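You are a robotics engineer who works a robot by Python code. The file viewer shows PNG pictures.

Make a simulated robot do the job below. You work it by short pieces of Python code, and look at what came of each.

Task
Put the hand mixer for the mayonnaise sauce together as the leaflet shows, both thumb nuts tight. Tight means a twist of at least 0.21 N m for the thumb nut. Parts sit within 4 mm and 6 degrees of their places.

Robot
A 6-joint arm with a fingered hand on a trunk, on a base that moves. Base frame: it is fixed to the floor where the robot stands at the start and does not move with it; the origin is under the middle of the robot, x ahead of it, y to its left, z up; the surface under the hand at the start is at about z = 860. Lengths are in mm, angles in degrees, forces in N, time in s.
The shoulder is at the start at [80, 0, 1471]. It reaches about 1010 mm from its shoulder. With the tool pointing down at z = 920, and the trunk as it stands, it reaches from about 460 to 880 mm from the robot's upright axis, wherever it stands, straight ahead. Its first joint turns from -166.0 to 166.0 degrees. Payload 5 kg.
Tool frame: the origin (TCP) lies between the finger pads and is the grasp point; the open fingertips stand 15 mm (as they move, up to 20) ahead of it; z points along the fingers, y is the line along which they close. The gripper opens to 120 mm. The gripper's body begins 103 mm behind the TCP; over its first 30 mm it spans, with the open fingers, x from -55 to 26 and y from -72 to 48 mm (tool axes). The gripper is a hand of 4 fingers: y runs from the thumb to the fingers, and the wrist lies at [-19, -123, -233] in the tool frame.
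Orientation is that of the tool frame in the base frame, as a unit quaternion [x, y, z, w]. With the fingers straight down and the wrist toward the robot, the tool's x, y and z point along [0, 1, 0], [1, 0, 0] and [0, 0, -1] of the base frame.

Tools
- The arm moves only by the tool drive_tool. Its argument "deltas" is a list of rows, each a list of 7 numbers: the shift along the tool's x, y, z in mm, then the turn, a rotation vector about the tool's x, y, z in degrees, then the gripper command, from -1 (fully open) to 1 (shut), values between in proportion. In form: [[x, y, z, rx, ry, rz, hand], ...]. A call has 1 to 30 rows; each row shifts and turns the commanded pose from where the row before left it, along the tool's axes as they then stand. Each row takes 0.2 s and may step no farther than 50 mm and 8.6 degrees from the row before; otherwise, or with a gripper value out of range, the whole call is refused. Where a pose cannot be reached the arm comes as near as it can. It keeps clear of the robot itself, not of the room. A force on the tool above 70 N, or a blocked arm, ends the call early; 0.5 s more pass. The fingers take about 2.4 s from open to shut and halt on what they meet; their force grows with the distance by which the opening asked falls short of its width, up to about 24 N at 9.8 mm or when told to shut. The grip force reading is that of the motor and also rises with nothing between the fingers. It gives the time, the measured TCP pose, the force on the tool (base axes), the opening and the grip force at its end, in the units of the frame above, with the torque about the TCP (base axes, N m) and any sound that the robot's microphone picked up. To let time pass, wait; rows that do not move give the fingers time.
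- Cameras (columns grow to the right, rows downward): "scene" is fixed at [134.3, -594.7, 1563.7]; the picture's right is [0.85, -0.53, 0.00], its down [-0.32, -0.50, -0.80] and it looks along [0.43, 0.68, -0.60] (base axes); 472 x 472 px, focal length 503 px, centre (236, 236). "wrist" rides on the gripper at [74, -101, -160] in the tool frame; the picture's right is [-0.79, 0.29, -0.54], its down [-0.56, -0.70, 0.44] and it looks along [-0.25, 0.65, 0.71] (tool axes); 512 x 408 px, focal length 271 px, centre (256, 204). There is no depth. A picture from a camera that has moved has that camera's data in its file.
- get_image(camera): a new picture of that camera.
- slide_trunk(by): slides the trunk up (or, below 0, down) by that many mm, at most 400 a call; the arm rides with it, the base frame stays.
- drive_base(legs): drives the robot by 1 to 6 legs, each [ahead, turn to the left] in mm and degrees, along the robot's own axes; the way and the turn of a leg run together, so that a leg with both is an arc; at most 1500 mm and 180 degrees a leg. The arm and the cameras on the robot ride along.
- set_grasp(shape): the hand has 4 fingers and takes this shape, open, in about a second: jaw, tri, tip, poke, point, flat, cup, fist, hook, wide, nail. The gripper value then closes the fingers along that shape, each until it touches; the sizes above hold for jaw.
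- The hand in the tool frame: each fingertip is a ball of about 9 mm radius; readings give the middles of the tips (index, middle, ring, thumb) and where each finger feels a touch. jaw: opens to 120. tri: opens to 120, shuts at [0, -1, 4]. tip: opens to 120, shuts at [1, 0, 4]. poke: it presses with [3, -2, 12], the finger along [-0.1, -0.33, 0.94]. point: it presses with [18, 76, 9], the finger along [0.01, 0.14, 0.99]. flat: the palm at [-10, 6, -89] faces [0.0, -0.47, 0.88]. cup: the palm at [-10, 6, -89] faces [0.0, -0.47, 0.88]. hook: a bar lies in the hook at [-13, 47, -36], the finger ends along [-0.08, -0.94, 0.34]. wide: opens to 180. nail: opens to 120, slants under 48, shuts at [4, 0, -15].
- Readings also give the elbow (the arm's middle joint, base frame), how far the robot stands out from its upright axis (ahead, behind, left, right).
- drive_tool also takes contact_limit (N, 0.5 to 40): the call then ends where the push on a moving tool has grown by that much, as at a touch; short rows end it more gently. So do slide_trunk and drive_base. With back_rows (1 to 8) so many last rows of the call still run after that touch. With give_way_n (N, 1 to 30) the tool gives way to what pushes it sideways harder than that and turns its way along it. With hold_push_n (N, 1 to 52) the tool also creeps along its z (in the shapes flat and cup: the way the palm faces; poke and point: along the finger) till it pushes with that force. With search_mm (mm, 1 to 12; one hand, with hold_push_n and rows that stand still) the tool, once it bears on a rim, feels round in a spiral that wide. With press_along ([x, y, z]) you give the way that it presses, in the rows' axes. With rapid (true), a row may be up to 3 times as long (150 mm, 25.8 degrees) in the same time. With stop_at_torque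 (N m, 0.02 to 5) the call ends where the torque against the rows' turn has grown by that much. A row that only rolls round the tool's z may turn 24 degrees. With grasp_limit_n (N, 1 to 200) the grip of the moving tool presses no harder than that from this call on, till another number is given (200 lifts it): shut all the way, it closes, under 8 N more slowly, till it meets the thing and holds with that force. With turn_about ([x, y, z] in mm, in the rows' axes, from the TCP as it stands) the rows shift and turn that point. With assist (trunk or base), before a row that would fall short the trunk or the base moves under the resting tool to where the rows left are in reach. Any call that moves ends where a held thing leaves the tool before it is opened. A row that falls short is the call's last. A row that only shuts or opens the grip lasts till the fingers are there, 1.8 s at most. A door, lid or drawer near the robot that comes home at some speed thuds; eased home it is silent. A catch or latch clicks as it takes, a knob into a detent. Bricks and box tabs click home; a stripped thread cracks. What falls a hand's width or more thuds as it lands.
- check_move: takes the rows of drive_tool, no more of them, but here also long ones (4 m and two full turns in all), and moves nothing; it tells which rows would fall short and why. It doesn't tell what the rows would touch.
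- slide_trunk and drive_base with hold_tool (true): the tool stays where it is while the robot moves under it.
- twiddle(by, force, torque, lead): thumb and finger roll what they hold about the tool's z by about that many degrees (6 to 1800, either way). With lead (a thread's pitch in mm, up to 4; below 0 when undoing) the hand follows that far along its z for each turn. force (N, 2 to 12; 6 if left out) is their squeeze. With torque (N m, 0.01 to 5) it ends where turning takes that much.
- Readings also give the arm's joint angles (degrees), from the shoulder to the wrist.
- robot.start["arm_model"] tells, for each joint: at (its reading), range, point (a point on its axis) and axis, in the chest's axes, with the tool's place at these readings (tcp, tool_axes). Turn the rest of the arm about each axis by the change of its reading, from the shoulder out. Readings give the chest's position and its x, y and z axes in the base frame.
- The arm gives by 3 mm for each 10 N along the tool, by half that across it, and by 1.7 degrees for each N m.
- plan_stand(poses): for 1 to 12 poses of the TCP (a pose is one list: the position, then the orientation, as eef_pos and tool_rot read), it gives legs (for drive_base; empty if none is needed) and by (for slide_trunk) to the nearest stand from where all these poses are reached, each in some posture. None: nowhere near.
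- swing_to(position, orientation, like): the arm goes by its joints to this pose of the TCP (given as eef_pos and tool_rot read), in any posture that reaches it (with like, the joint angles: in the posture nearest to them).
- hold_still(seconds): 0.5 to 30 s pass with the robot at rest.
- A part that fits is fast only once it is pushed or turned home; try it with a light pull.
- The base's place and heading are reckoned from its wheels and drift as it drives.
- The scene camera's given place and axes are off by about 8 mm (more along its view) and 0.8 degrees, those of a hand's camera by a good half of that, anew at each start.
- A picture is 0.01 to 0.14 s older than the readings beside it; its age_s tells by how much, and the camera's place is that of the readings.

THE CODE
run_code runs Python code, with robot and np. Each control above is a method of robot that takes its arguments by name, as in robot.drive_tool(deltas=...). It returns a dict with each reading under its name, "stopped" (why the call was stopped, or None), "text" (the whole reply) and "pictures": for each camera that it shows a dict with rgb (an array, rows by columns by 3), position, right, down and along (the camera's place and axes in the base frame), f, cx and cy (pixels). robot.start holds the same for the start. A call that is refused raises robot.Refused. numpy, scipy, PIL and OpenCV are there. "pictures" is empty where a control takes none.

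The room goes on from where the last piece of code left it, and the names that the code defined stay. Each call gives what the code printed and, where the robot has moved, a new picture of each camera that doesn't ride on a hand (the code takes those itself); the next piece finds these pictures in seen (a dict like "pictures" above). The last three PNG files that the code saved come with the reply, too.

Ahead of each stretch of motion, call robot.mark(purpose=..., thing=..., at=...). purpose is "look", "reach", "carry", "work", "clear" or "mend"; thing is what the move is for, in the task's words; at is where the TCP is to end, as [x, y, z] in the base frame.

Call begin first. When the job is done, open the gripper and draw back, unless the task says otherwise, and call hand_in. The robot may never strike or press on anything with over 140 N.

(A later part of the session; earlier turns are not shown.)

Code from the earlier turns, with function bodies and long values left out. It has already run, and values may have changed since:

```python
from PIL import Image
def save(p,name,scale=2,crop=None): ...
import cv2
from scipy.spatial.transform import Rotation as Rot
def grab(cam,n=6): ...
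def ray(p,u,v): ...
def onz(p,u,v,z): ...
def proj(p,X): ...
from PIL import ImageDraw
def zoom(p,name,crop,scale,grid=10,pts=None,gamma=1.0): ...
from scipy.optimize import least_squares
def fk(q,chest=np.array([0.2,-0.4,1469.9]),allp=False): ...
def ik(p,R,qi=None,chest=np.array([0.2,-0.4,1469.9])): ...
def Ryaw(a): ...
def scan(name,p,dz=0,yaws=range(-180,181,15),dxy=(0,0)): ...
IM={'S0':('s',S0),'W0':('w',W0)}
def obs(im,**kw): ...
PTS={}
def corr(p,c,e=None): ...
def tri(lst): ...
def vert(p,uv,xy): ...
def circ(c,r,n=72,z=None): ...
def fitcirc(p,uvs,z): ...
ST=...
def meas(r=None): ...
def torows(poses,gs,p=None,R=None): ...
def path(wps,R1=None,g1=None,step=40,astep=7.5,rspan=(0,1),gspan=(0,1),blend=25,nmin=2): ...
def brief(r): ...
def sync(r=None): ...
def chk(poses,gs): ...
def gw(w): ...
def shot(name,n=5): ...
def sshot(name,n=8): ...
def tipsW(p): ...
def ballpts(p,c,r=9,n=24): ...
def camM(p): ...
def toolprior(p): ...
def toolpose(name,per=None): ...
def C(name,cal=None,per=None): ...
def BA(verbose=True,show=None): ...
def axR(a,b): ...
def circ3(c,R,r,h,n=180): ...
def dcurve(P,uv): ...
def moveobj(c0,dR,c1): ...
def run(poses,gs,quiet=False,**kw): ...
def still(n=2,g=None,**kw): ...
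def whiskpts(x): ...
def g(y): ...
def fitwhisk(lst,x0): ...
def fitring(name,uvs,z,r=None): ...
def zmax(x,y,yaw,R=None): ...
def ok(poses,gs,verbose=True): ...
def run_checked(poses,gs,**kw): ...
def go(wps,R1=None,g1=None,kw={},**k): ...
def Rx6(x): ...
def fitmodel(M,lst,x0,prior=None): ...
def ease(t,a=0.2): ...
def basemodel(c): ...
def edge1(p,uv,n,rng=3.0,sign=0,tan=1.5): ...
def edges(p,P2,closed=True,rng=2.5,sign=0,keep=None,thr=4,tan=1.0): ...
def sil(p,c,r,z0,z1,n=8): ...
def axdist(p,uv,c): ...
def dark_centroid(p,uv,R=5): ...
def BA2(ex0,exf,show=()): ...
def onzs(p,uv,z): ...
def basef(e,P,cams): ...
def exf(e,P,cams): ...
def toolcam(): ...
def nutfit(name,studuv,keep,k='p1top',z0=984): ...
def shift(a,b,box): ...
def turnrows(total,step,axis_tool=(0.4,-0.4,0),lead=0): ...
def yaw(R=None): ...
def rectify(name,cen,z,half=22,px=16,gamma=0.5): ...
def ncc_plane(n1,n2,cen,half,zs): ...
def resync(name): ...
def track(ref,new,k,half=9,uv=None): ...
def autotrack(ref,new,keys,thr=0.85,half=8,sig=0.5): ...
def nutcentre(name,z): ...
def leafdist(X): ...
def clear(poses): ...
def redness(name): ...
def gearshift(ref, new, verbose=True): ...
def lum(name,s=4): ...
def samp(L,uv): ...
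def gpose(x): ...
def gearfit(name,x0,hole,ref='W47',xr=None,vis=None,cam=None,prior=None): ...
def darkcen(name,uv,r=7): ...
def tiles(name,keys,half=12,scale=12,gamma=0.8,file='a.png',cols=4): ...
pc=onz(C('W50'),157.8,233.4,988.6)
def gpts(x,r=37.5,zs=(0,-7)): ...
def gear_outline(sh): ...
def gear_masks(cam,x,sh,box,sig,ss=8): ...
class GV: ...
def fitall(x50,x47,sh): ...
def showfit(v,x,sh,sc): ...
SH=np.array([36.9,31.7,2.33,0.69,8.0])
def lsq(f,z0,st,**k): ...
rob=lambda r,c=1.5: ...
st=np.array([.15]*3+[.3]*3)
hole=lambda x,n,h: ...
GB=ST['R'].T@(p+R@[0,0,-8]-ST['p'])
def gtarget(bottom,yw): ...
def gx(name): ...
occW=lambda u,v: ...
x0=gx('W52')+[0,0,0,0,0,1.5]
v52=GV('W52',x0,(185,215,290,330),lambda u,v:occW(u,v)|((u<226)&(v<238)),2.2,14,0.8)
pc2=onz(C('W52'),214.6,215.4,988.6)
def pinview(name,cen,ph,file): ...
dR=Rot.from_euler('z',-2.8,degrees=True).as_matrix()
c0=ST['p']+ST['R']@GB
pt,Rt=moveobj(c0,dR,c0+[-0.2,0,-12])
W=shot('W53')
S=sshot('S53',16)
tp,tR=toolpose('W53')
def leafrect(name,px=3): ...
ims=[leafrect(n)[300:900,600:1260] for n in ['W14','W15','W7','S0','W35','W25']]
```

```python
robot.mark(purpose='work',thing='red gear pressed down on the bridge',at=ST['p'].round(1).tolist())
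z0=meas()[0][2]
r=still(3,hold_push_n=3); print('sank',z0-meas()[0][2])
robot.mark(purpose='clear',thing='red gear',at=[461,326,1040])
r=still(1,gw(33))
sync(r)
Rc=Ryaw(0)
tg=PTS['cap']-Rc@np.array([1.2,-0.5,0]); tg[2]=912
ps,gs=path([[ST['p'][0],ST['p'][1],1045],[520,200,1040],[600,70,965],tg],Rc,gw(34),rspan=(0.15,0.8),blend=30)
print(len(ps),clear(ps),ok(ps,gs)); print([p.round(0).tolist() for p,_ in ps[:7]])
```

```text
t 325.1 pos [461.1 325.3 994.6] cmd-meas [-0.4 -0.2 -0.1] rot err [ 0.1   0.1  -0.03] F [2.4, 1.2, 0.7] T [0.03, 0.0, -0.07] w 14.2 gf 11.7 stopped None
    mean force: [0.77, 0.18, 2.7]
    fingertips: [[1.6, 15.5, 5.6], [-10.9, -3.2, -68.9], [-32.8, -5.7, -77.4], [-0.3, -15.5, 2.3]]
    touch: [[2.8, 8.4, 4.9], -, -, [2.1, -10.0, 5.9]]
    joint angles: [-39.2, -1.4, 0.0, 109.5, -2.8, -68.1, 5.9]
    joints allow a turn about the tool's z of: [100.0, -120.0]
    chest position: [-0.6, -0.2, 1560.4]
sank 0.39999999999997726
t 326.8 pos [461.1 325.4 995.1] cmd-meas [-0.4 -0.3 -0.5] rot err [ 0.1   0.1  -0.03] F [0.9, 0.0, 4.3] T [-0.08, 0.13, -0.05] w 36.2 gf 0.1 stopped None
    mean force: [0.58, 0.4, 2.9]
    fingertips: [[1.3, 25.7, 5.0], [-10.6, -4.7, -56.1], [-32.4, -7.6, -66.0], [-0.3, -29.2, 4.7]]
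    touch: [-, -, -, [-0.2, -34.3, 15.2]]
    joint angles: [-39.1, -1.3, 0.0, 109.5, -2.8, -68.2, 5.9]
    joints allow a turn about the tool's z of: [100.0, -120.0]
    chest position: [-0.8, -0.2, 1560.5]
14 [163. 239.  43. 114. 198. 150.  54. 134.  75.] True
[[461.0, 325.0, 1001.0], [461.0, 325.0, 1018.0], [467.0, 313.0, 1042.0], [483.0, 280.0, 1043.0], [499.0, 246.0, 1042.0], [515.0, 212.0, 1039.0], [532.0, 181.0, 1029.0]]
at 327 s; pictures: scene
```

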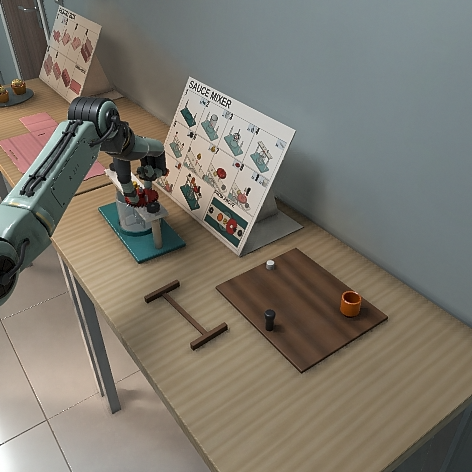

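```python
Rc=Ryaw(-10)
tg=PTS['cap']-Rc@np.array([1.2,-0.5,0]); tg[2]=912
ps,gs=path([[ST['p'][0],ST['p'][1],1048],[520,190,1035],[598,72,955],tg],Rc,gw(34),rspan=(0.15,0.8),blend=28,step=36)
print(len(ps),clear(ps))
robot.mark(purpose='reach',thing='white cap',at=[float(tg[0]),float(tg[1]),884.])
r=run_checked(ps,gs)
W=shot('W54'); W['usecmd']=False; S=sshot('S54',16)
keys=['cap','hand','fun','tr1','tr3','lfBR']
pts=proj(C('W54'),np.array([PTS[k] for k in keys])); print(dict(zip(keys,pts.round(1).tolist())))
zoom(W,'w.png',(0,0,512,408),2,grid=50,gamma=0.7,pts=pts)
zoom(W,'b.png',(205,220,295,310),10,gamma=0.8,pts=pts)
zoom(S,'a.png',(108,158,183,218),14,gamma=0.8)
```

```text
15 [150. 233.  50. 124. 194. 141.  62. 142.  75.]
t 330.4 pos [634.4  73.  911.7] cmd-meas [-2.  -0.4  0.3] rot err [ 0.01  0.16 -0.18] F [0.2, 0.1, 0.2] T [-0.01, -0.03, 0.01] w 32.9 gf 0.0 stopped None
    fingertips: [[1.3, 25.7, 5.0], [-10.6, -4.7, -56.1], [-33.6, -7.9, -65.4], [-0.5, -26.9, 4.1]]
    joint angles: [-9.9, 7.8, 0.0, 85.8, -13.8, -58.9, 23.2]
    joints allow a turn about the tool's z of: [110.0, -120.0]
    chest position: [-0.4, -0.1, 1560.4]
{'cap': [236.1, 276.3], 'hand': [402.9, 481.3], 'fun': [413.1, 291.4], 'tr1': [150.7, 501.6], 'tr3': [396.0, 268.5], 'lfBR': [123.2, 293.1]}
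at 330 s; pictures: scene, w.png, b.png, a.png
```

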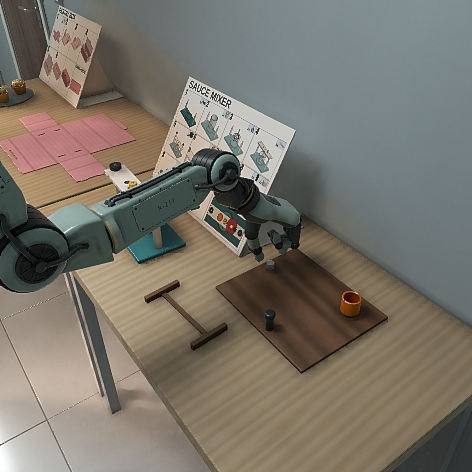

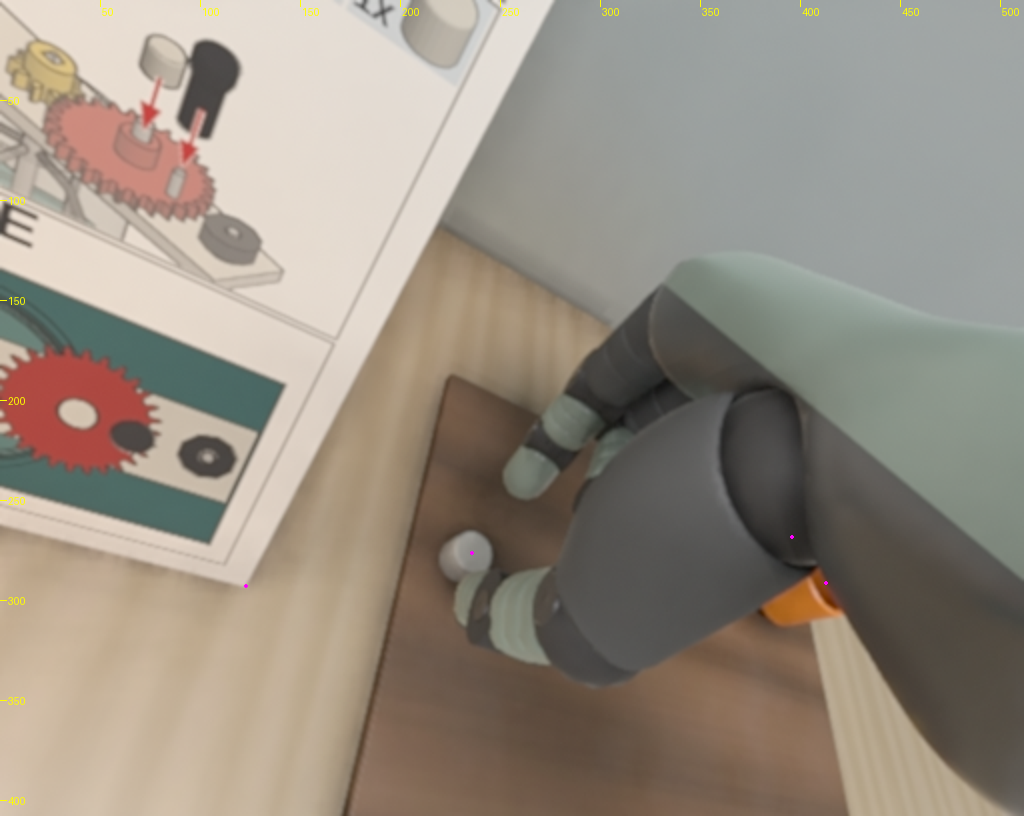

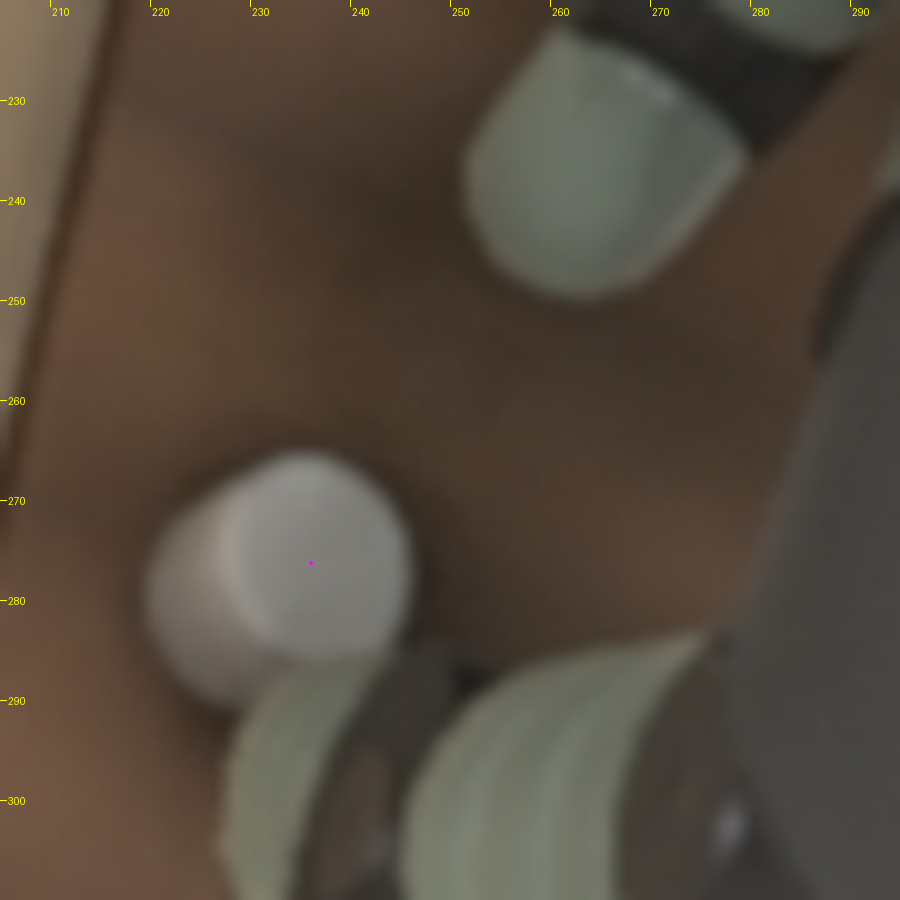

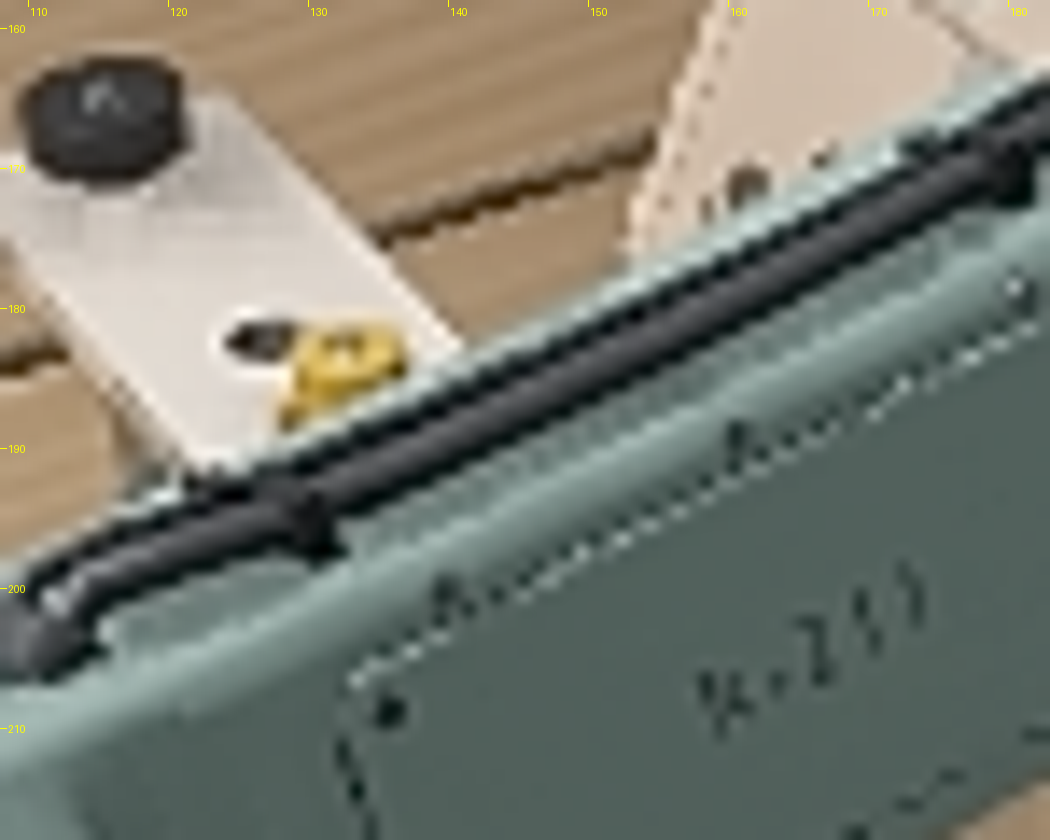

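```python
from scipy.spatial import ConvexHull
obs('W54',cap=(236.7,276.3),lfBR=(123.2,293.0,0.7))
BA(show=['cap']); print(toolpose('W54')[0],meas()[0])
def hull(cam,p,R,prof,n=48):
    t=np.linspace(0,2*np.pi,n,endpoint=False)
    X=np.vstack([np.c_[r*np.cos(t),r*np.sin(t),np.full(n,z)] for r,z in prof]); U=proj(cam,p+X@R.T); return U[ConvexHull(U).vertices]
def resamp(P,d=1.0):
    Q=np.vstack([P,P[:1]]); s=np.r_[0,np.cumsum(np.linalg.norm(np.diff(Q,axis=0),axis=1))]; t=np.arange(0,s[-1],d); return np.c_[np.interp(t,s,Q[:,0]),np.interp(t,s,Q[:,1])]
def sdist(H,E):
    T=np.roll(H,-1,0)-H; N=np.c_[T[:,1],-T[:,0]]; N/=np.linalg.norm(N,axis=1)[:,None]+1e-12; N*=np.sign(((H-H.mean(0))*N).sum(1))[:,None]
    return ((E[:,None]-H[None])*N[None]).sum(2).max(1)
capprof=lambda r,h:[(r,0),(r,h-0.8),(r-0.8,h)]
I3=np.eye(3); EE={}
for n,keep in (('W54',lambda u:u[1]<283 or u[0]<226),('W47',None),('W41',None),('W25',None)):
    H=hull(C(n),np.r_[PTS['cap'][:2],867.3],I3,capprof(9,13.7)); EE[n]=edges(C(n),resamp(H),rng=2.5,sign=0,keep=keep,thr=2); print(n,len(EE[n]))
def f(x): return np.concatenate([sdist(hull(C(n),np.r_[x[:3]],I3,capprof(x[3],x[4]-x[2])),E) for n,E in EE.items()])
r=least_squares(f,np.r_[PTS['cap'][:2],867.3,9,881],loss='soft_l1',f_scale=.3); print(r.x.round(2),np.abs(r.fun).mean())
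x=r.x
zoom(W,'b.png',(205,250,265,300),14,gamma=0.8,pts=resamp(hull(C('W54'),x[:3],I3,capprof(x[3],x[4]-x[2])),2))
```

```text
cal s [-0.5  -5.44 -3.64 -0.02 -0.4   1.27] w [ 0.32 -2.63  3.9  -0.12 -0.33  0.09] sd w [0.38 0.36 0.43 0.06 0.06 0.05]
cap [632.1  73.8 881. ] [0.4 0.3 0.7]
rms 0.44 big []
tobs [ 0.3  0.9 -0.7 -0.  -0.3  0.6  0.1 -0.1  0.3  0.1 -0.2 -0.2  0.1 -0.7]
[633.5436833   73.06726438 911.08331863] [634.4  73.  911.7]
W54 61
W47 96
W41 96
W25 78
[631.94  73.61 868.45   8.46 881.91] 0.18082671277880713
at 330 s; pictures: b.png
```

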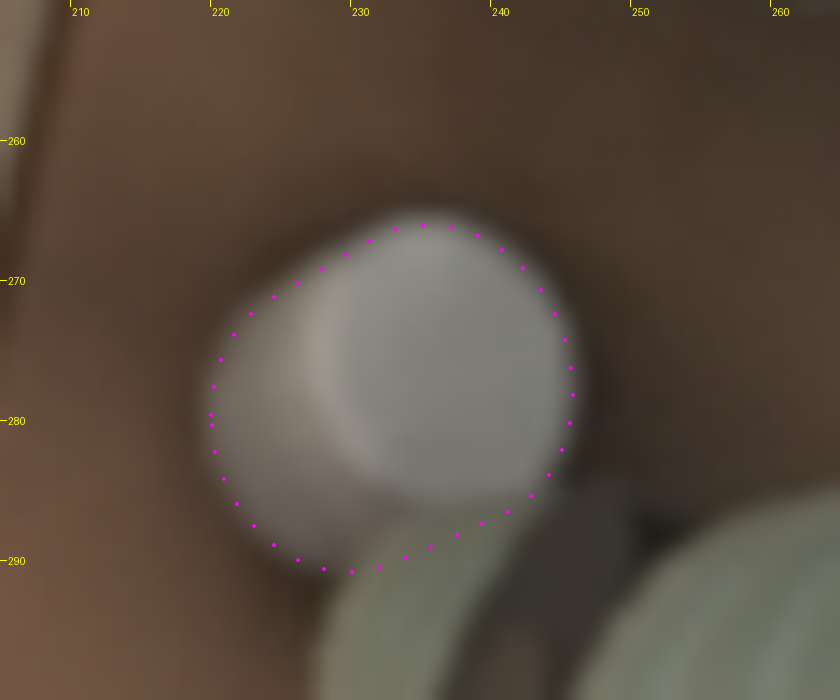

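```python
resync('W54')
tg=np.array([631.9,73.7,0])-Rc@np.array([1.3,-0.3,0])+[0.4,0,0]
r=go([[tg[0],tg[1],900],[tg[0],tg[1],887.5]],Rc,gw(30),step=12,blend=5)
r=go([[tg[0],tg[1],883.8]],Rc,step=2,kw=dict(contact_limit=2))
r=still(2,1.0,grasp_limit_n=12)
W=shot('W55'); W['usecmd']=False
zoom(W,'b.png',(210,220,300,310),10,gamma=0.8)
```

```text
t 331.3 pos [633.2  71.1 886.8] cmd-meas [-0.8  1.3  0.7] rot err [ 0.09  0.07 -0.18] F [0.4, -0.3, 0.1] T [-0.01, 0.0, 0.01] w 28.9 gf 0.1 stopped None
    fingertips: [[1.0, 23.5, 5.3], [-10.6, -4.7, -56.1], [-33.6, -7.9, -65.4], [-0.3, -25.4, 3.4]]
    joint angles: [-9.8, 7.9, 0.0, 81.7, -14.3, -55.0, 24.2]
    joints allow a turn about the tool's z of: [100.0, -110.0]
    chest position: [-0.3, -0.0, 1560.4]
t 332.2 pos [631.9  71.7 885.6] cmd-meas [ 0.5  0.7 -1.8] rot err [ 0.01  0.16 -0.18] F [-1.0, -1.6, 1.6] T [0.03, 0.03, 0.02] w 28.8 gf 0.0 stopped None
    fingertips: [[1.0, 23.5, 5.3], [-10.6, -4.7, -56.1], [-33.6, -7.9, -65.4], [-0.3, -25.4, 3.4]]
    touch: [-, -, -, [4.6, -28.9, 16.1]]
    joint angles: [-9.8, 7.9, 0.0, 81.0, -14.5, -54.4, 24.4]
    joints allow a turn about the tool's z of: [100.0, -110.0]
    chest position: [-0.6, -0.1, 1560.5]
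t 333.1 pos [631.4  71.6 884.1] cmd-meas [ 1.   0.8 -0.3] rot err [ 0.01  0.16 -0.18] F [0.2, -0.6, 1.6] T [0.0, -0.03, -0.03] w 8.4 gf 9.5 stopped None
    mean force: [-0.36, 0.3, 0.87]
    fingertips: [[1.1, 15.8, 5.8], [-10.6, -4.7, -56.1], [-33.6, -7.9, -65.4], [0.2, -15.5, 3.7]]
    touch: [[2.1, 11.3, 9.4], -, -, [-0.2, -8.3, 5.0]]
    joint angles: [-9.8, 7.9, 0.0, 81.1, -14.4, -54.4, 24.4]
    joints allow a turn about the tool's z of: [100.0, -110.0]
    chest position: [-0.6, -0.0, 1560.5]
at 333 s; pictures: scene, b.png
```

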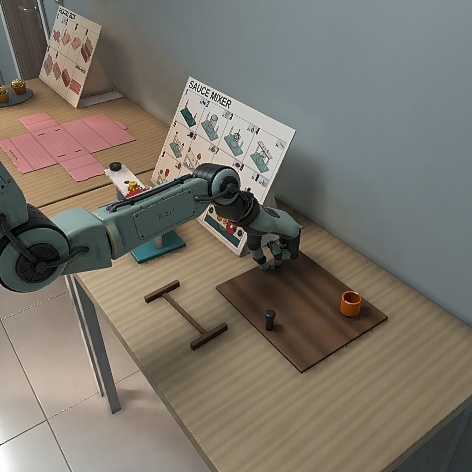

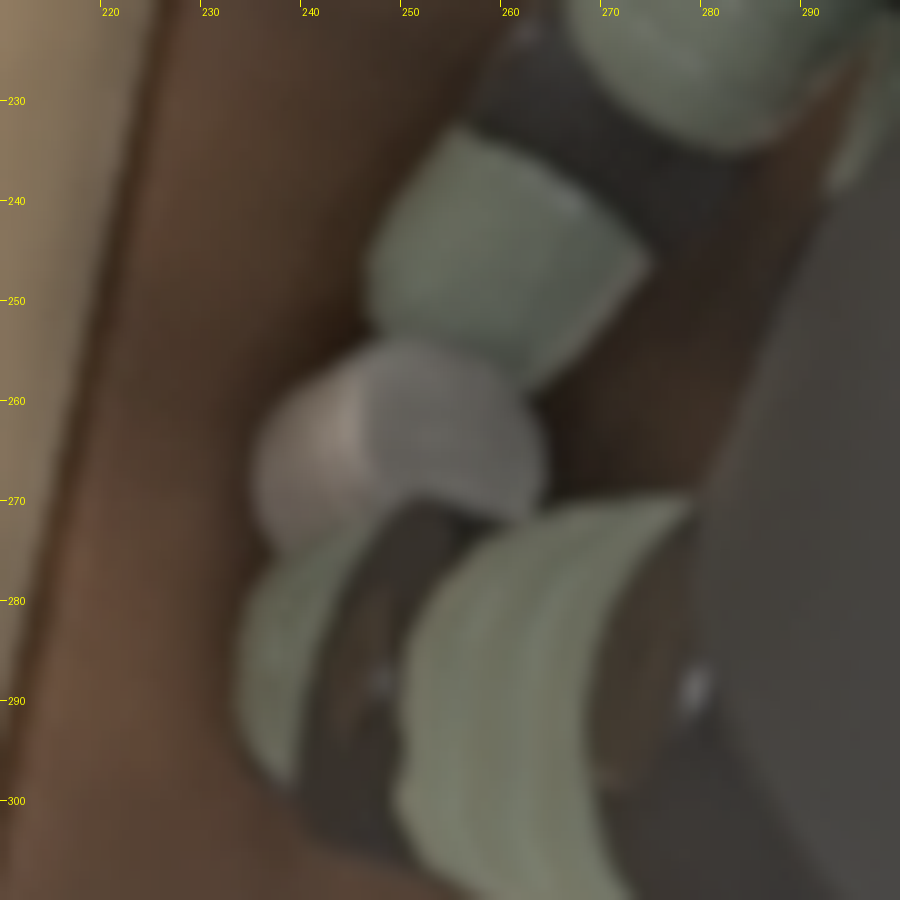

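```python
Rm=Ryaw(3)
robot.mark(purpose='carry',thing='white cap onto the axle tip',at=[461.,327.,1007.])
p0=ST['p']
ps,gs=path([[p0[0]-2,p0[1],935],[540,150,1025],[490,280,1040],[467,320,1033]],Rm,step=34,rspan=(0.35,0.95),blend=35)
print(len(ps),clear(ps))
r=run_checked(ps,gs)
W=shot('W56'); W['usecmd']=False; S=sshot('S56',16)
keys=['ax','wt3','fh','p1top','p2top','pinkC','pinkD','lfBL']
pts=proj(C('W56'),np.array([PTS[k] for k in keys])); print(dict(zip(keys,pts.round(1).tolist())))
zoom(W,'w.png',(0,0,512,408),2,grid=50,gamma=0.8,pts=pts)
zoom(W,'b.png',(190,220,290,320),10,gamma=0.8,pts=pts)
zoom(S,'a.png',(108,158,183,218),14,gamma=0.8)
```

```text
15 [138. 222.  37. 132. 185. 130.  61. 140.  65.]
t 336.6 pos [ 466.6  321.  1032.9] cmd-meas [ 0.4 -1.   0.1] rot err [-0.16 -0.    0.08] F [0.4, 0.0, -0.8] T [-0.02, 0.0, -0.01] w 12.1 gf 11.8 stopped None
    fingertips: [[1.5, 15.4, 4.7], [-11.4, -2.8, -70.2], [-32.7, -4.1, -78.1], [-0.6, -14.8, 3.2]]
    touch: [[1.1, 9.4, 5.8], -, -, [0.1, -8.1, 4.1]]
    joint angles: [-47.8, 4.6, 0.0, 110.4, -25.1, -87.1, 40.0]
    joints allow a turn about the tool's z of: [50.0, -130.0]
    chest position: [-0.4, 0.2, 1560.4]
{'ax': [224.9, 277.2], 'wt3': [170.5, 246.9], 'fh': [120.7, 225.8], 'p1top': [35.0, 158.6], 'p2top': [274.0, 318.5], 'pinkC': [-119.5, 78.6], 'pinkD': [-97.0, -51.0], 'lfBL': [60.2, 121.9]}
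at 337 s; pictures: scene, w.png, b.png, a.png
```

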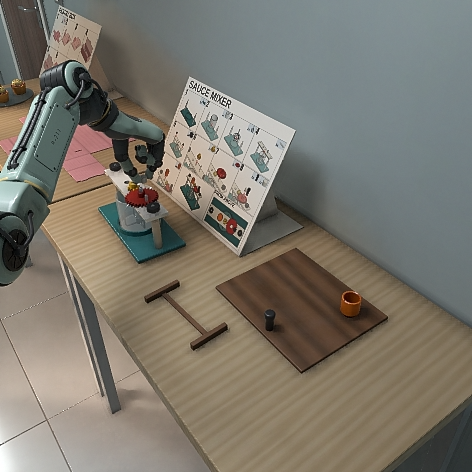

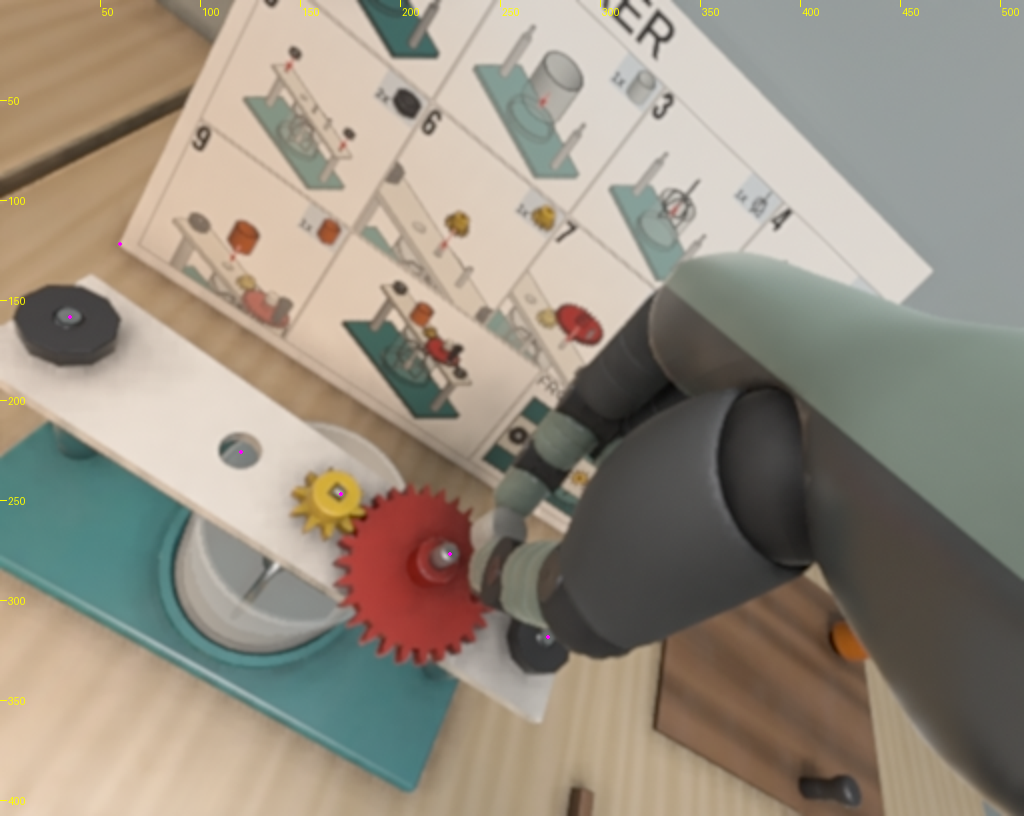

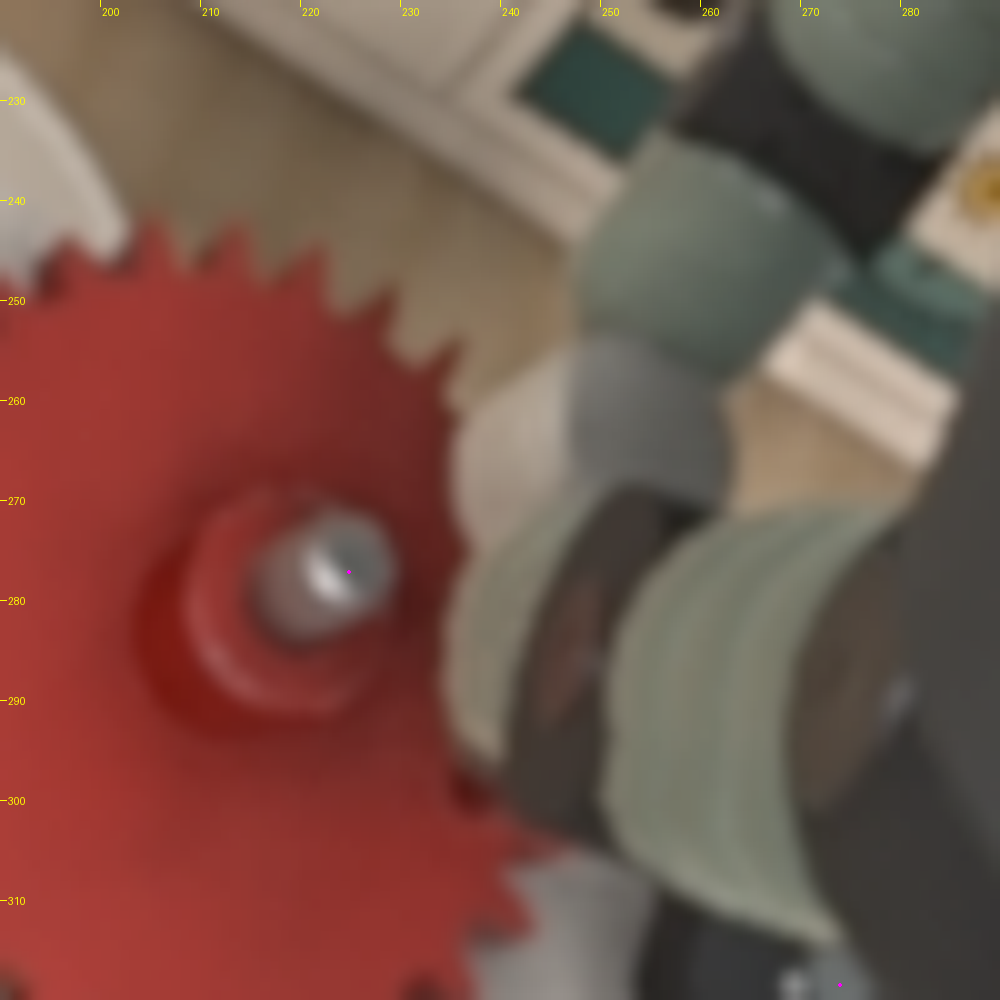

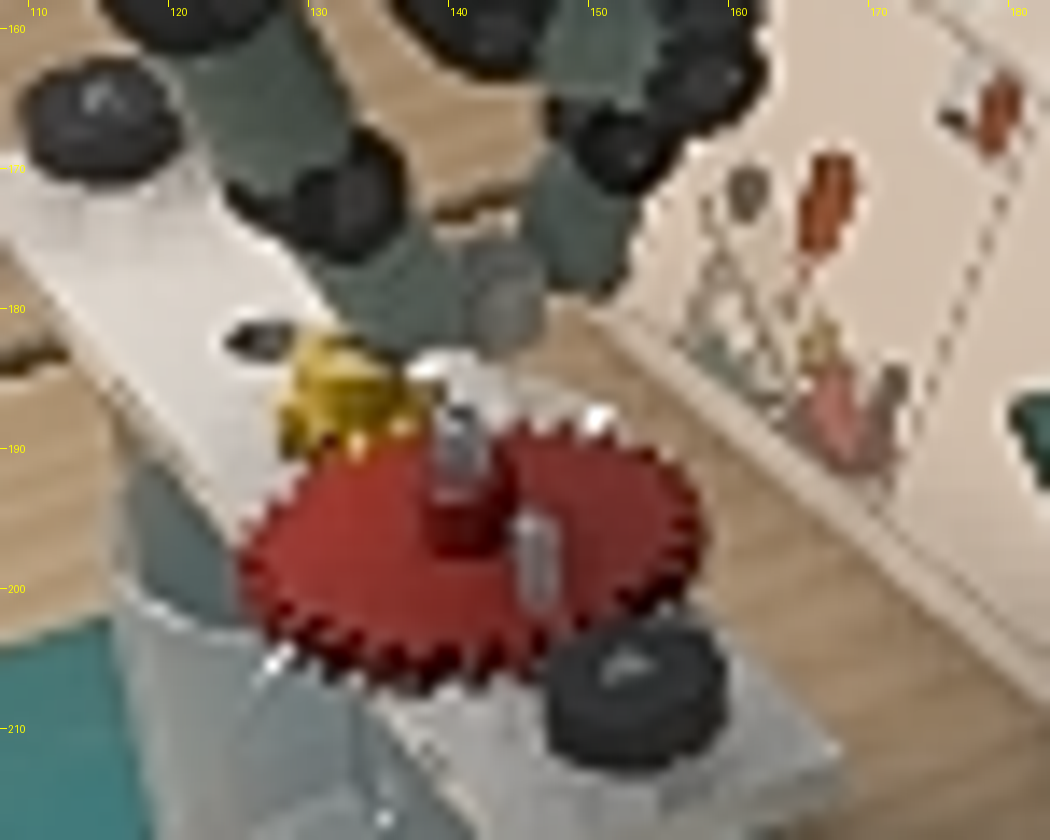

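```python
obs('W56',ax=(224.5,276.3))
autotrack('W50','W56',['fh','p1top'],thr=0.8)
obs('W56',lfBL=(59.8,121.9,0.8))
tiles('W56',['ax','wt3','fh','p1top','p2top','lfBL'],file='c.png')
BA(show=['ax']); print(toolpose('W56')[0],meas()[0])
prof=capprof(8.46,13.5)
def capedges(n,x,keep,rng=2.):
    H=hull(C(n),x[:3],axR(x[3],x[4]),prof); return edges(C(n),resamp(H,0.7),rng=rng,keep=keep,thr=1.5,tan=.7)
keepc=lambda u:(u[1]<273.5 and u[0]<240) or (u[1]<262 and u[0]<258) or (u[0]>261 and 260<u[1]<269)
x55=np.r_[632.0,73.2,868.45,0,0]
for it in range(2):
    E55=capedges('W55',x55,keepc)
    r=least_squares(lambda a:sdist(hull(C('W55'),np.r_[a,868.45],I3,prof),E55),x55[:2],loss='soft_l1',f_scale=.3); x55[:2]=r.x
print(x55,np.abs(r.fun).mean()); tp,tR=toolpose('W55'); cb=tR.T@(x55[:3]-tp); print('tool',cb)
tp,tR=toolpose('W56'); x56=np.r_[tp+tR@cb,0,0]; xp=x56.copy()
for it in range(2):
    E56=capedges('W56',x56,keepc)
    f=lambda a:np.r_[sdist(hull(C('W56'),a[:3],axR(a[3],a[4]),prof),E56)/.4,(a[2]-xp[2])/.4,a[3:]/3]
    r=least_squares(f,x56,loss='soft_l1'); x56=r.x
print(xp.round(2),x56.round(2),np.abs(r.fun).mean(),np.sqrt(np.diag(np.linalg.inv(r.jac.T@r.jac))).round(2)); print('tool',tR.T@(x56[:3]-tp))
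top=x56[:3]+axR(x56[3],x56[4])@[0,0,13.5]
zoom(IM['W56'][1],'b.png',(228,243,278,288),18,gamma=0.8,pts=np.vstack([resamp(hull(C('W56'),x56[:3],axR(x56[3],x56[4]),prof),2),proj(C('W56'),top+(circ([0,0,0],7.9,24))@axR(x56[3],x56[4]).T)]))
zoom(S,'a.png',(130,168,156,194),30,gamma=0.7,pts=np.vstack([resamp(hull(C('S56'),x56[:3],axR(x56[3],x56[4]),prof),1),proj(C('S56'),PTS['ax'])]))
```

```text
fh [120.1 224.9] 0.83 [-0.8 -0.9] | p1top [ 34.2 157.4] 0.94 [-0.6 -0.9] | 
cal s [-0.5  -5.44 -3.64 -0.02 -0.4   1.28] w [ 0.32 -2.62  3.91 -0.12 -0.33  0.09] sd w [0.38 0.36 0.43 0.06 0.06 0.05]
ax [461.  328.2 999.1] [0.3 0.3 0.7]
rms 0.44 big []
tobs [ 0.3  0.9 -0.7 -0.1 -0.3  0.6  0.1 -0.1  0.3  0.1 -0.2 -0.2  0.1 -0.7]
[ 466.76141922  319.70313667 1032.25554478] [ 466.6  321.  1032.9]
[632.13118657  73.07074474 868.45         0.           0.        ] 0.44031590976621615
tool [ 1.35008179 -0.07703618 15.97996019]
[ 466.63  321.09 1016.28    0.      0.  ] [ 466.72  321.29 1016.53   -1.3    -3.52] 0.8127977034836541 [0.35 0.19 0.49 1.52 2.31]
tool [ 1.54993448  0.02706825 15.73079928]
at 337 s; pictures: c.png, b.png, a.png
```

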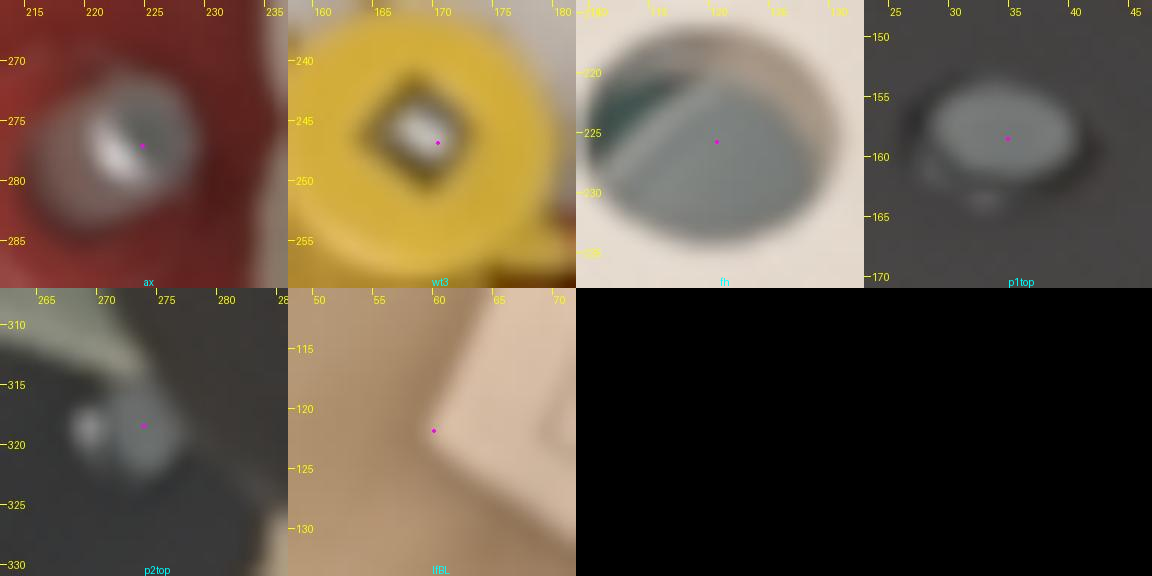

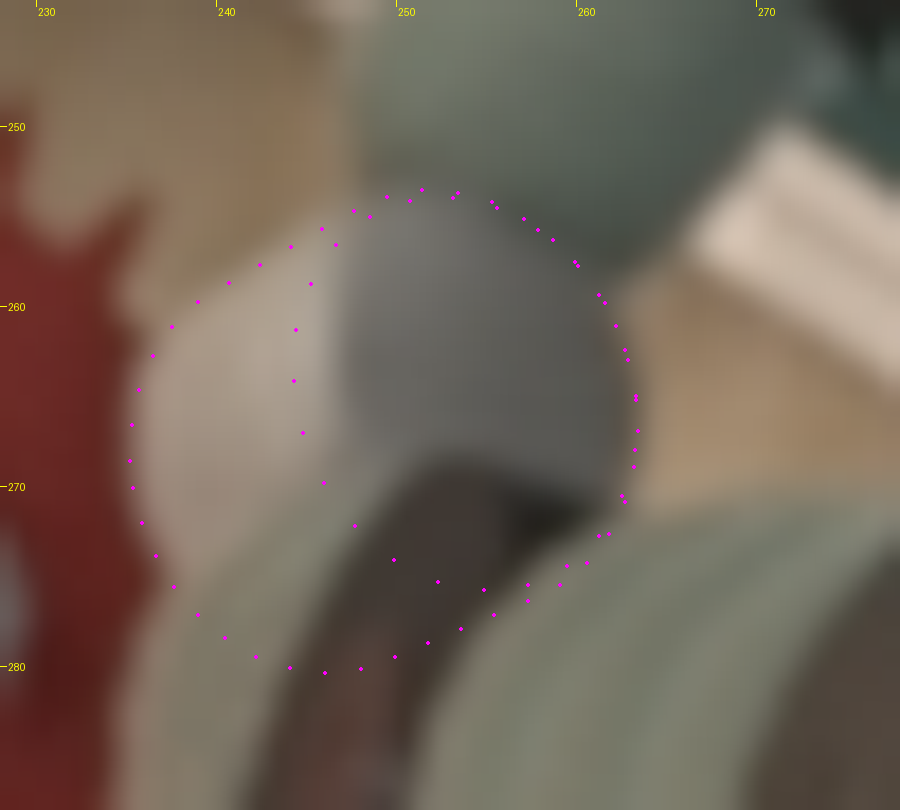

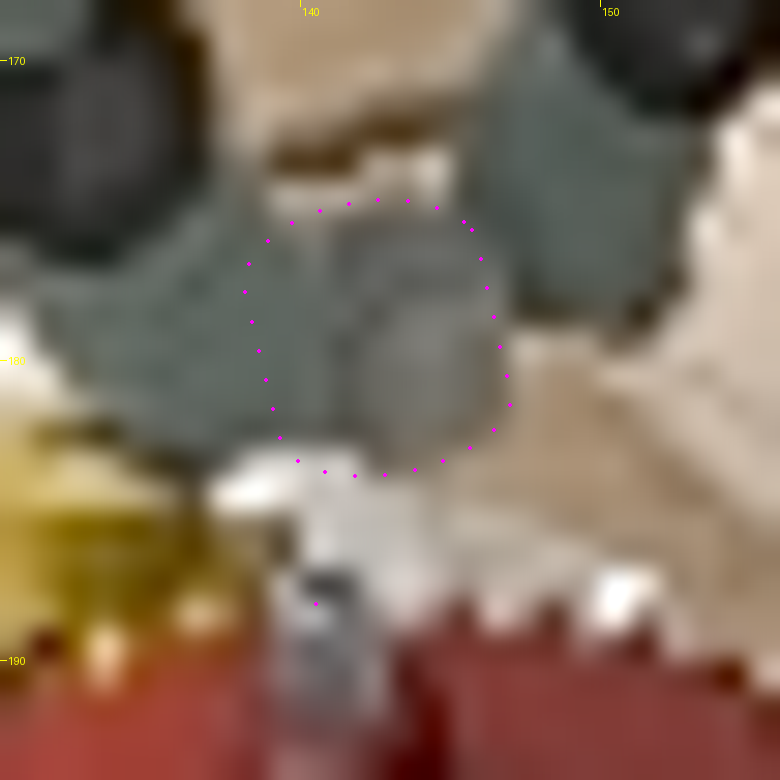

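```python
resync('W56'); CB=np.array([1.45,0.0,15.85])
Rt=axR(0.5,1.2)@ST['R']
pt=np.array([461.0,328.2,1002.5])-Rt@CB
r=go([pt+[0,0,5],pt],Rt,step=8,blend=4)
W=shot('W57'); W['usecmd']=False
obs('W56',pint=(169.1,246.0)); obs('W50',pint=(157.8,233.4)); PTS['pint']=np.array([461.9,376.6,988.6])
autotrack('W56','W57',['fh','p1top','pint','lfBL'],thr=0.85)
BA(show=['ax','pint']); tp,tR=toolpose('W57'); print(tp,meas()[0],tp+tR@CB)
zoom(W,'b.png',(200,225,290,315),10,gamma=0.8,pts=proj(C('W57'),np.vstack([circ([461,328.2,990.6],9,24),PTS['ax']])))
```

```text
t 337.5 pos [ 462.4  326.2 1017.7] cmd-meas [-1.   0.4  0.6] rot err [ 0.44 -0.06  0.01] F [-0.1, 0.1, 0.4] T [0.02, 0.03, -0.01] w 12.1 gf 11.4 stopped None
    fingertips: [[1.5, 15.4, 4.7], [-11.4, -2.8, -70.2], [-32.7, -4.1, -78.1], [-0.6, -14.8, 3.2]]
    touch: [[0.8, 8.7, 5.3], -, -, [0.4, -8.1, 4.2]]
    joint angles: [-48.6, 4.7, 0.0, 108.3, -24.6, -86.3, 41.5]
    joints allow a turn about the tool's z of: [50.0, -140.0]
    chest position: [-0.4, 0.1, 1560.4]
fh [137.1 216.6] 0.99 [ 0.8 -0.6] | p1top [ 51.6 146.9] 0.99 [ 1.4 -0.5] | pint [187.6 238.2] 0.96 [ 1.1 -0.6] | lfBL [ 71.6 113.3] 0.99 [ 0.6 -0.3] | 
cal s [-0.52 -5.48 -3.63 -0.02 -0.4   1.28] w [ 0.33 -2.6   3.9  -0.12 -0.33  0.1 ] sd w [0.38 0.36 0.43 0.06 0.06 0.05]
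ax [461.  328.2 999.1] [0.3 0.3 0.7]
pint [461.7 376.3 988.9] [0.7 0.3 1.5]
rms 0.44 big []
tobs [ 0.3  0.9 -0.7 -0.1 -0.3  0.6  0.1 -0.1  0.3  0.1 -0.2 -0.2  0.1 -0.7]
[ 460.94090379  326.61873338 1017.93838044] [ 462.4  326.2 1017.7] [ 460.52720889  328.15258752 1002.10167788]
at 338 s; pictures: scene, b.png
```

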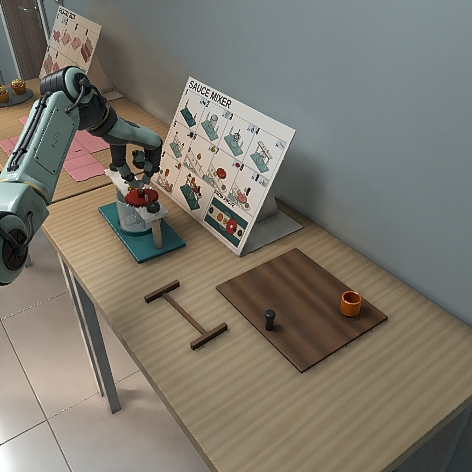

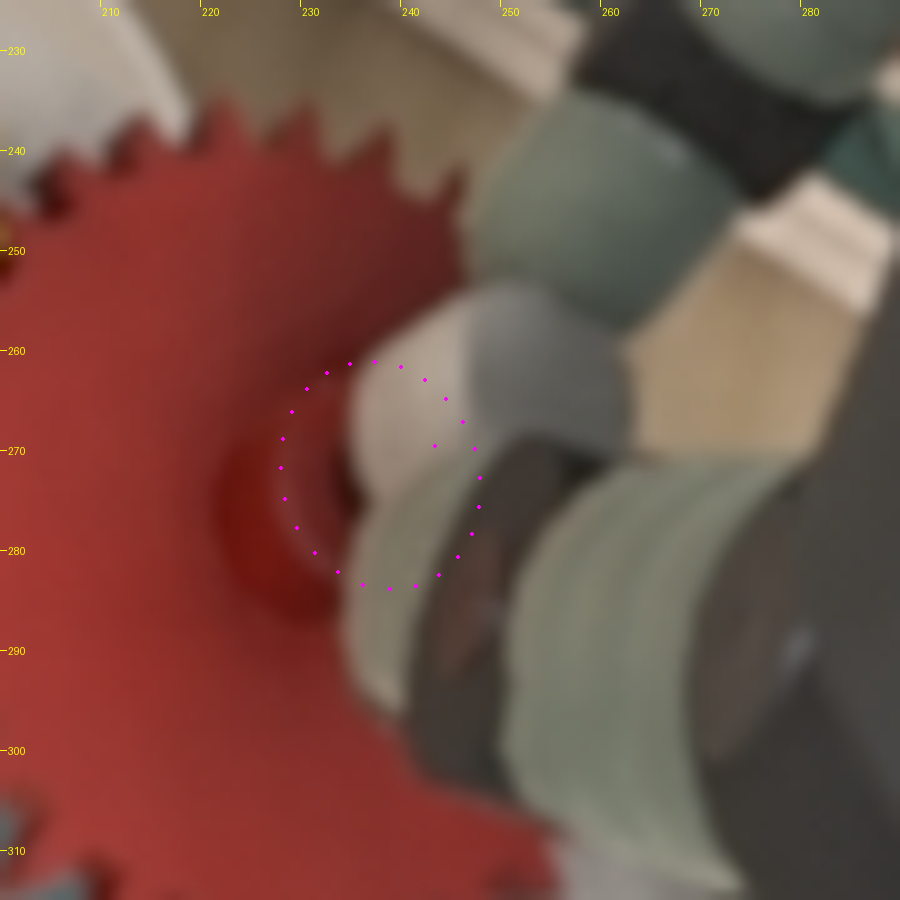

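```python
resync('W57')
pt=np.array([461.0,328.2,990.0])-ST['R']@CB
r=go([pt+[0,0,10.5],pt],step=1.8,blend=1,kw=dict(contact_limit=3))
W=shot('W58'); W['usecmd']=False; S=sshot('S58',16)
autotrack('W57','W58',['fh','p1top','pint','lfBL'],thr=0.85)
BA(show=['ax']); tp,tR=toolpose('W58'); print(tp,meas()[0],tp+tR@CB)
zoom(W,'b.png',(200,225,290,315),10,gamma=0.8)
zoom(S,'a.png',(120,168,166,214),20,gamma=0.7)
```

```text
t 339.7 pos [ 461.9  326.8 1006.6] cmd-meas [-0.5 -0.1 -0.8] rot err [0.02 0.08 0.03] F [-0.1, -0.1, 0.8] T [-0.01, 0.01, 0.01] w 10.7 gf 12.4 stopped None
    fingertips: [[1.5, 15.4, 4.7], [-11.4, -2.8, -70.2], [-32.7, -4.1, -78.1], [0.0, -14.5, 4.1]]
    touch: [[0.9, 8.8, 4.7], -, -, [0.6, -7.6, 3.6]]
    joint angles: [-48.6, 4.2, 0.0, 106.8, -24.7, -84.5, 42.3]
    joints allow a turn about the tool's z of: [60.0, -140.0]
    chest position: [-0.6, -0.1, 1560.5]
fh [139.9 210.6] 0.99 [ 0.1 -0.9] | p1top [ 50.9 136.6] 0.99 [ 0.3 -1. ] | pint [192.4 232.7] 0.98 [-0.2 -1.2] | lfBL [ 71.8 107.2] 0.99 [ 0.2 -0.3] | 
cal s [-0.55 -5.48 -3.63 -0.02 -0.4   1.28] w [ 0.32 -2.58  3.9  -0.12 -0.33  0.1 ] sd w [0.38 0.36 0.43 0.06 0.06 0.05]
ax [461.  328.2 999.1] [0.3 0.3 0.7]
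rms 0.44 big []
tobs [ 0.3  0.9 -0.7 -0.1 -0.3  0.6  0.1 -0.1  0.3  0.1 -0.2 -0.2  0.1 -0.8]
[ 461.10251296  326.48385007 1006.65854901] [ 461.9  326.8 1006.6] [460.71478829 328.02111894 990.82152044]
at 340 s; pictures: scene, b.png, a.png
```

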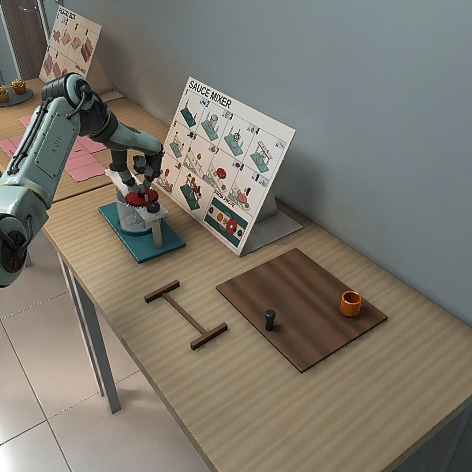

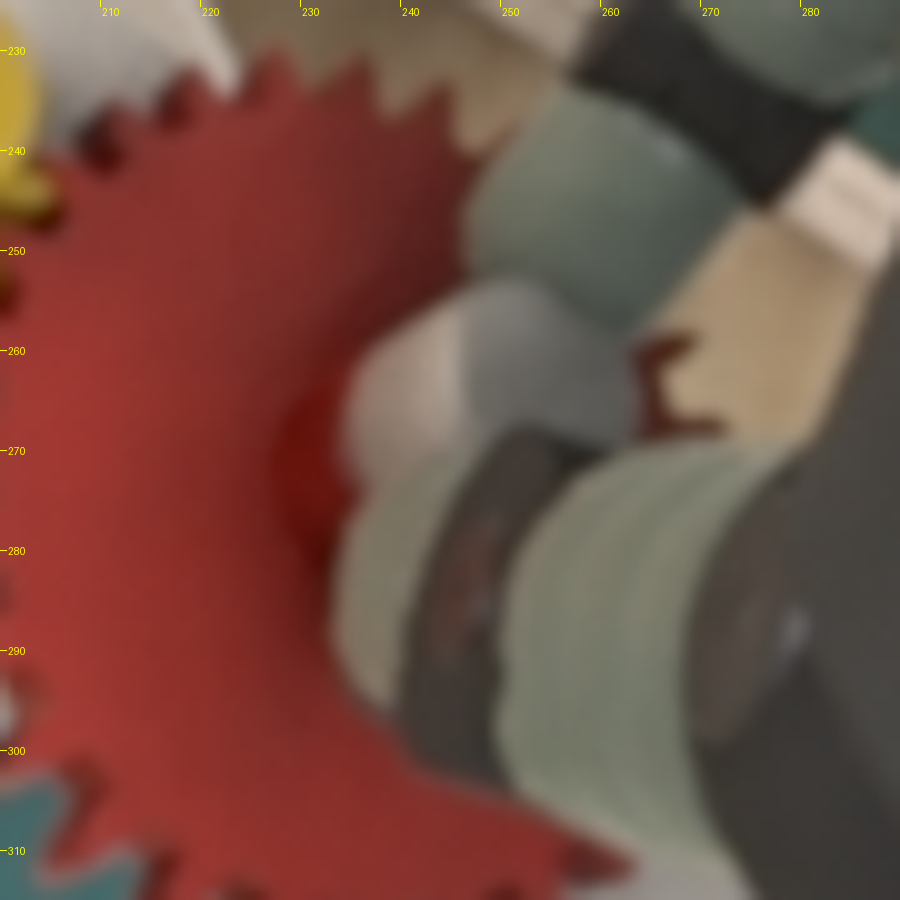

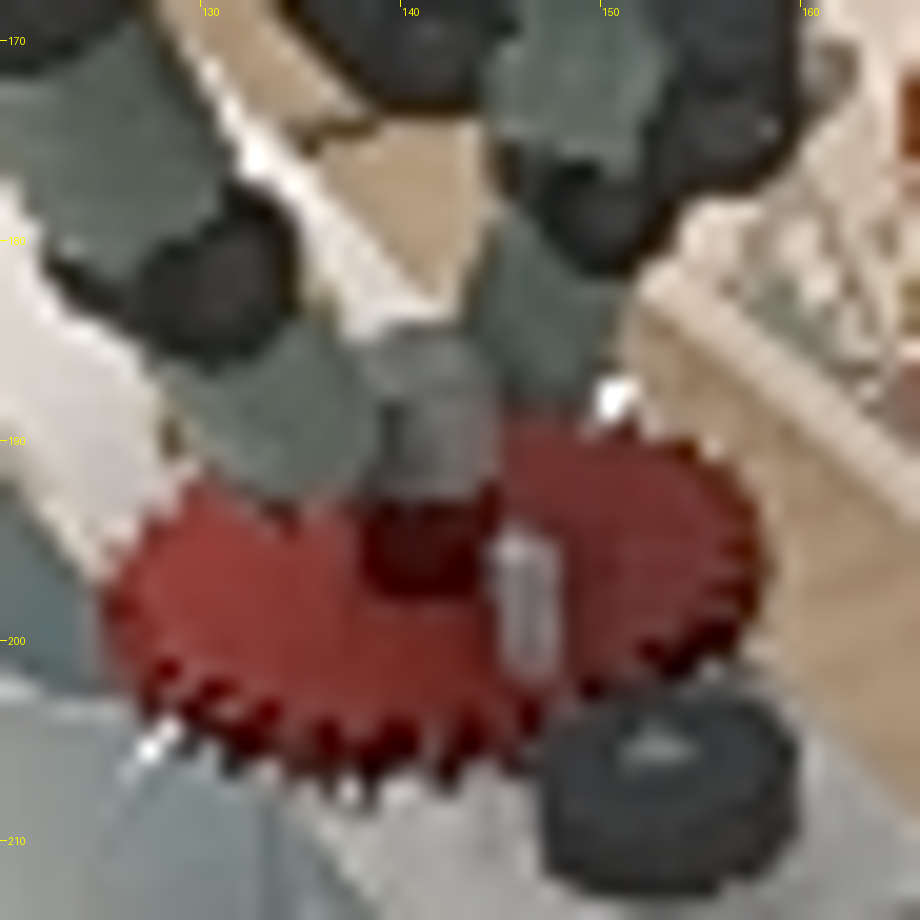

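```python
robot.mark(purpose='work',thing='white cap pressed home',at=ST['p'].round(1).tolist())
z0=meas()[0][2]
r=still(6,hold_push_n=8); print('sank',z0-meas()[0][2])
W=shot('W59'); W['usecmd']=False; S=sshot('S59',16)
zoom(W,'b.png',(200,225,290,315),10,gamma=0.8)
zoom(S,'a.png',(120,168,166,214),20,gamma=0.7)
```

```text
t 341.1 pos [ 460.9  327.4 1006.1] cmd-meas [ 0.5 -0.7 -0.3] rot err [-0.23  0.32  0.03] F [-0.7, -1.6, 6.7] T [-0.01, 0.01, -0.04] w 10.6 gf 11.8 stopped None
    mean force: [-0.94, -0.58, 5.73]
    fingertips: [[1.5, 15.4, 4.7], [-11.4, -2.8, -70.2], [-32.7, -4.1, -78.1], [0.0, -14.5, 4.1]]
    touch: [[1.6, 8.9, 3.8], -, -, [1.1, -8.0, 4.5]]
    joint angles: [-48.6, 4.1, 0.0, 106.4, -24.8, -83.9, 42.6]
    joints allow a turn about the tool's z of: [60.0, -140.0]
    chest position: [-1.6, -1.4, 1559.7]
sank 0.5
at 341 s; pictures: scene, b.png, a.png
```

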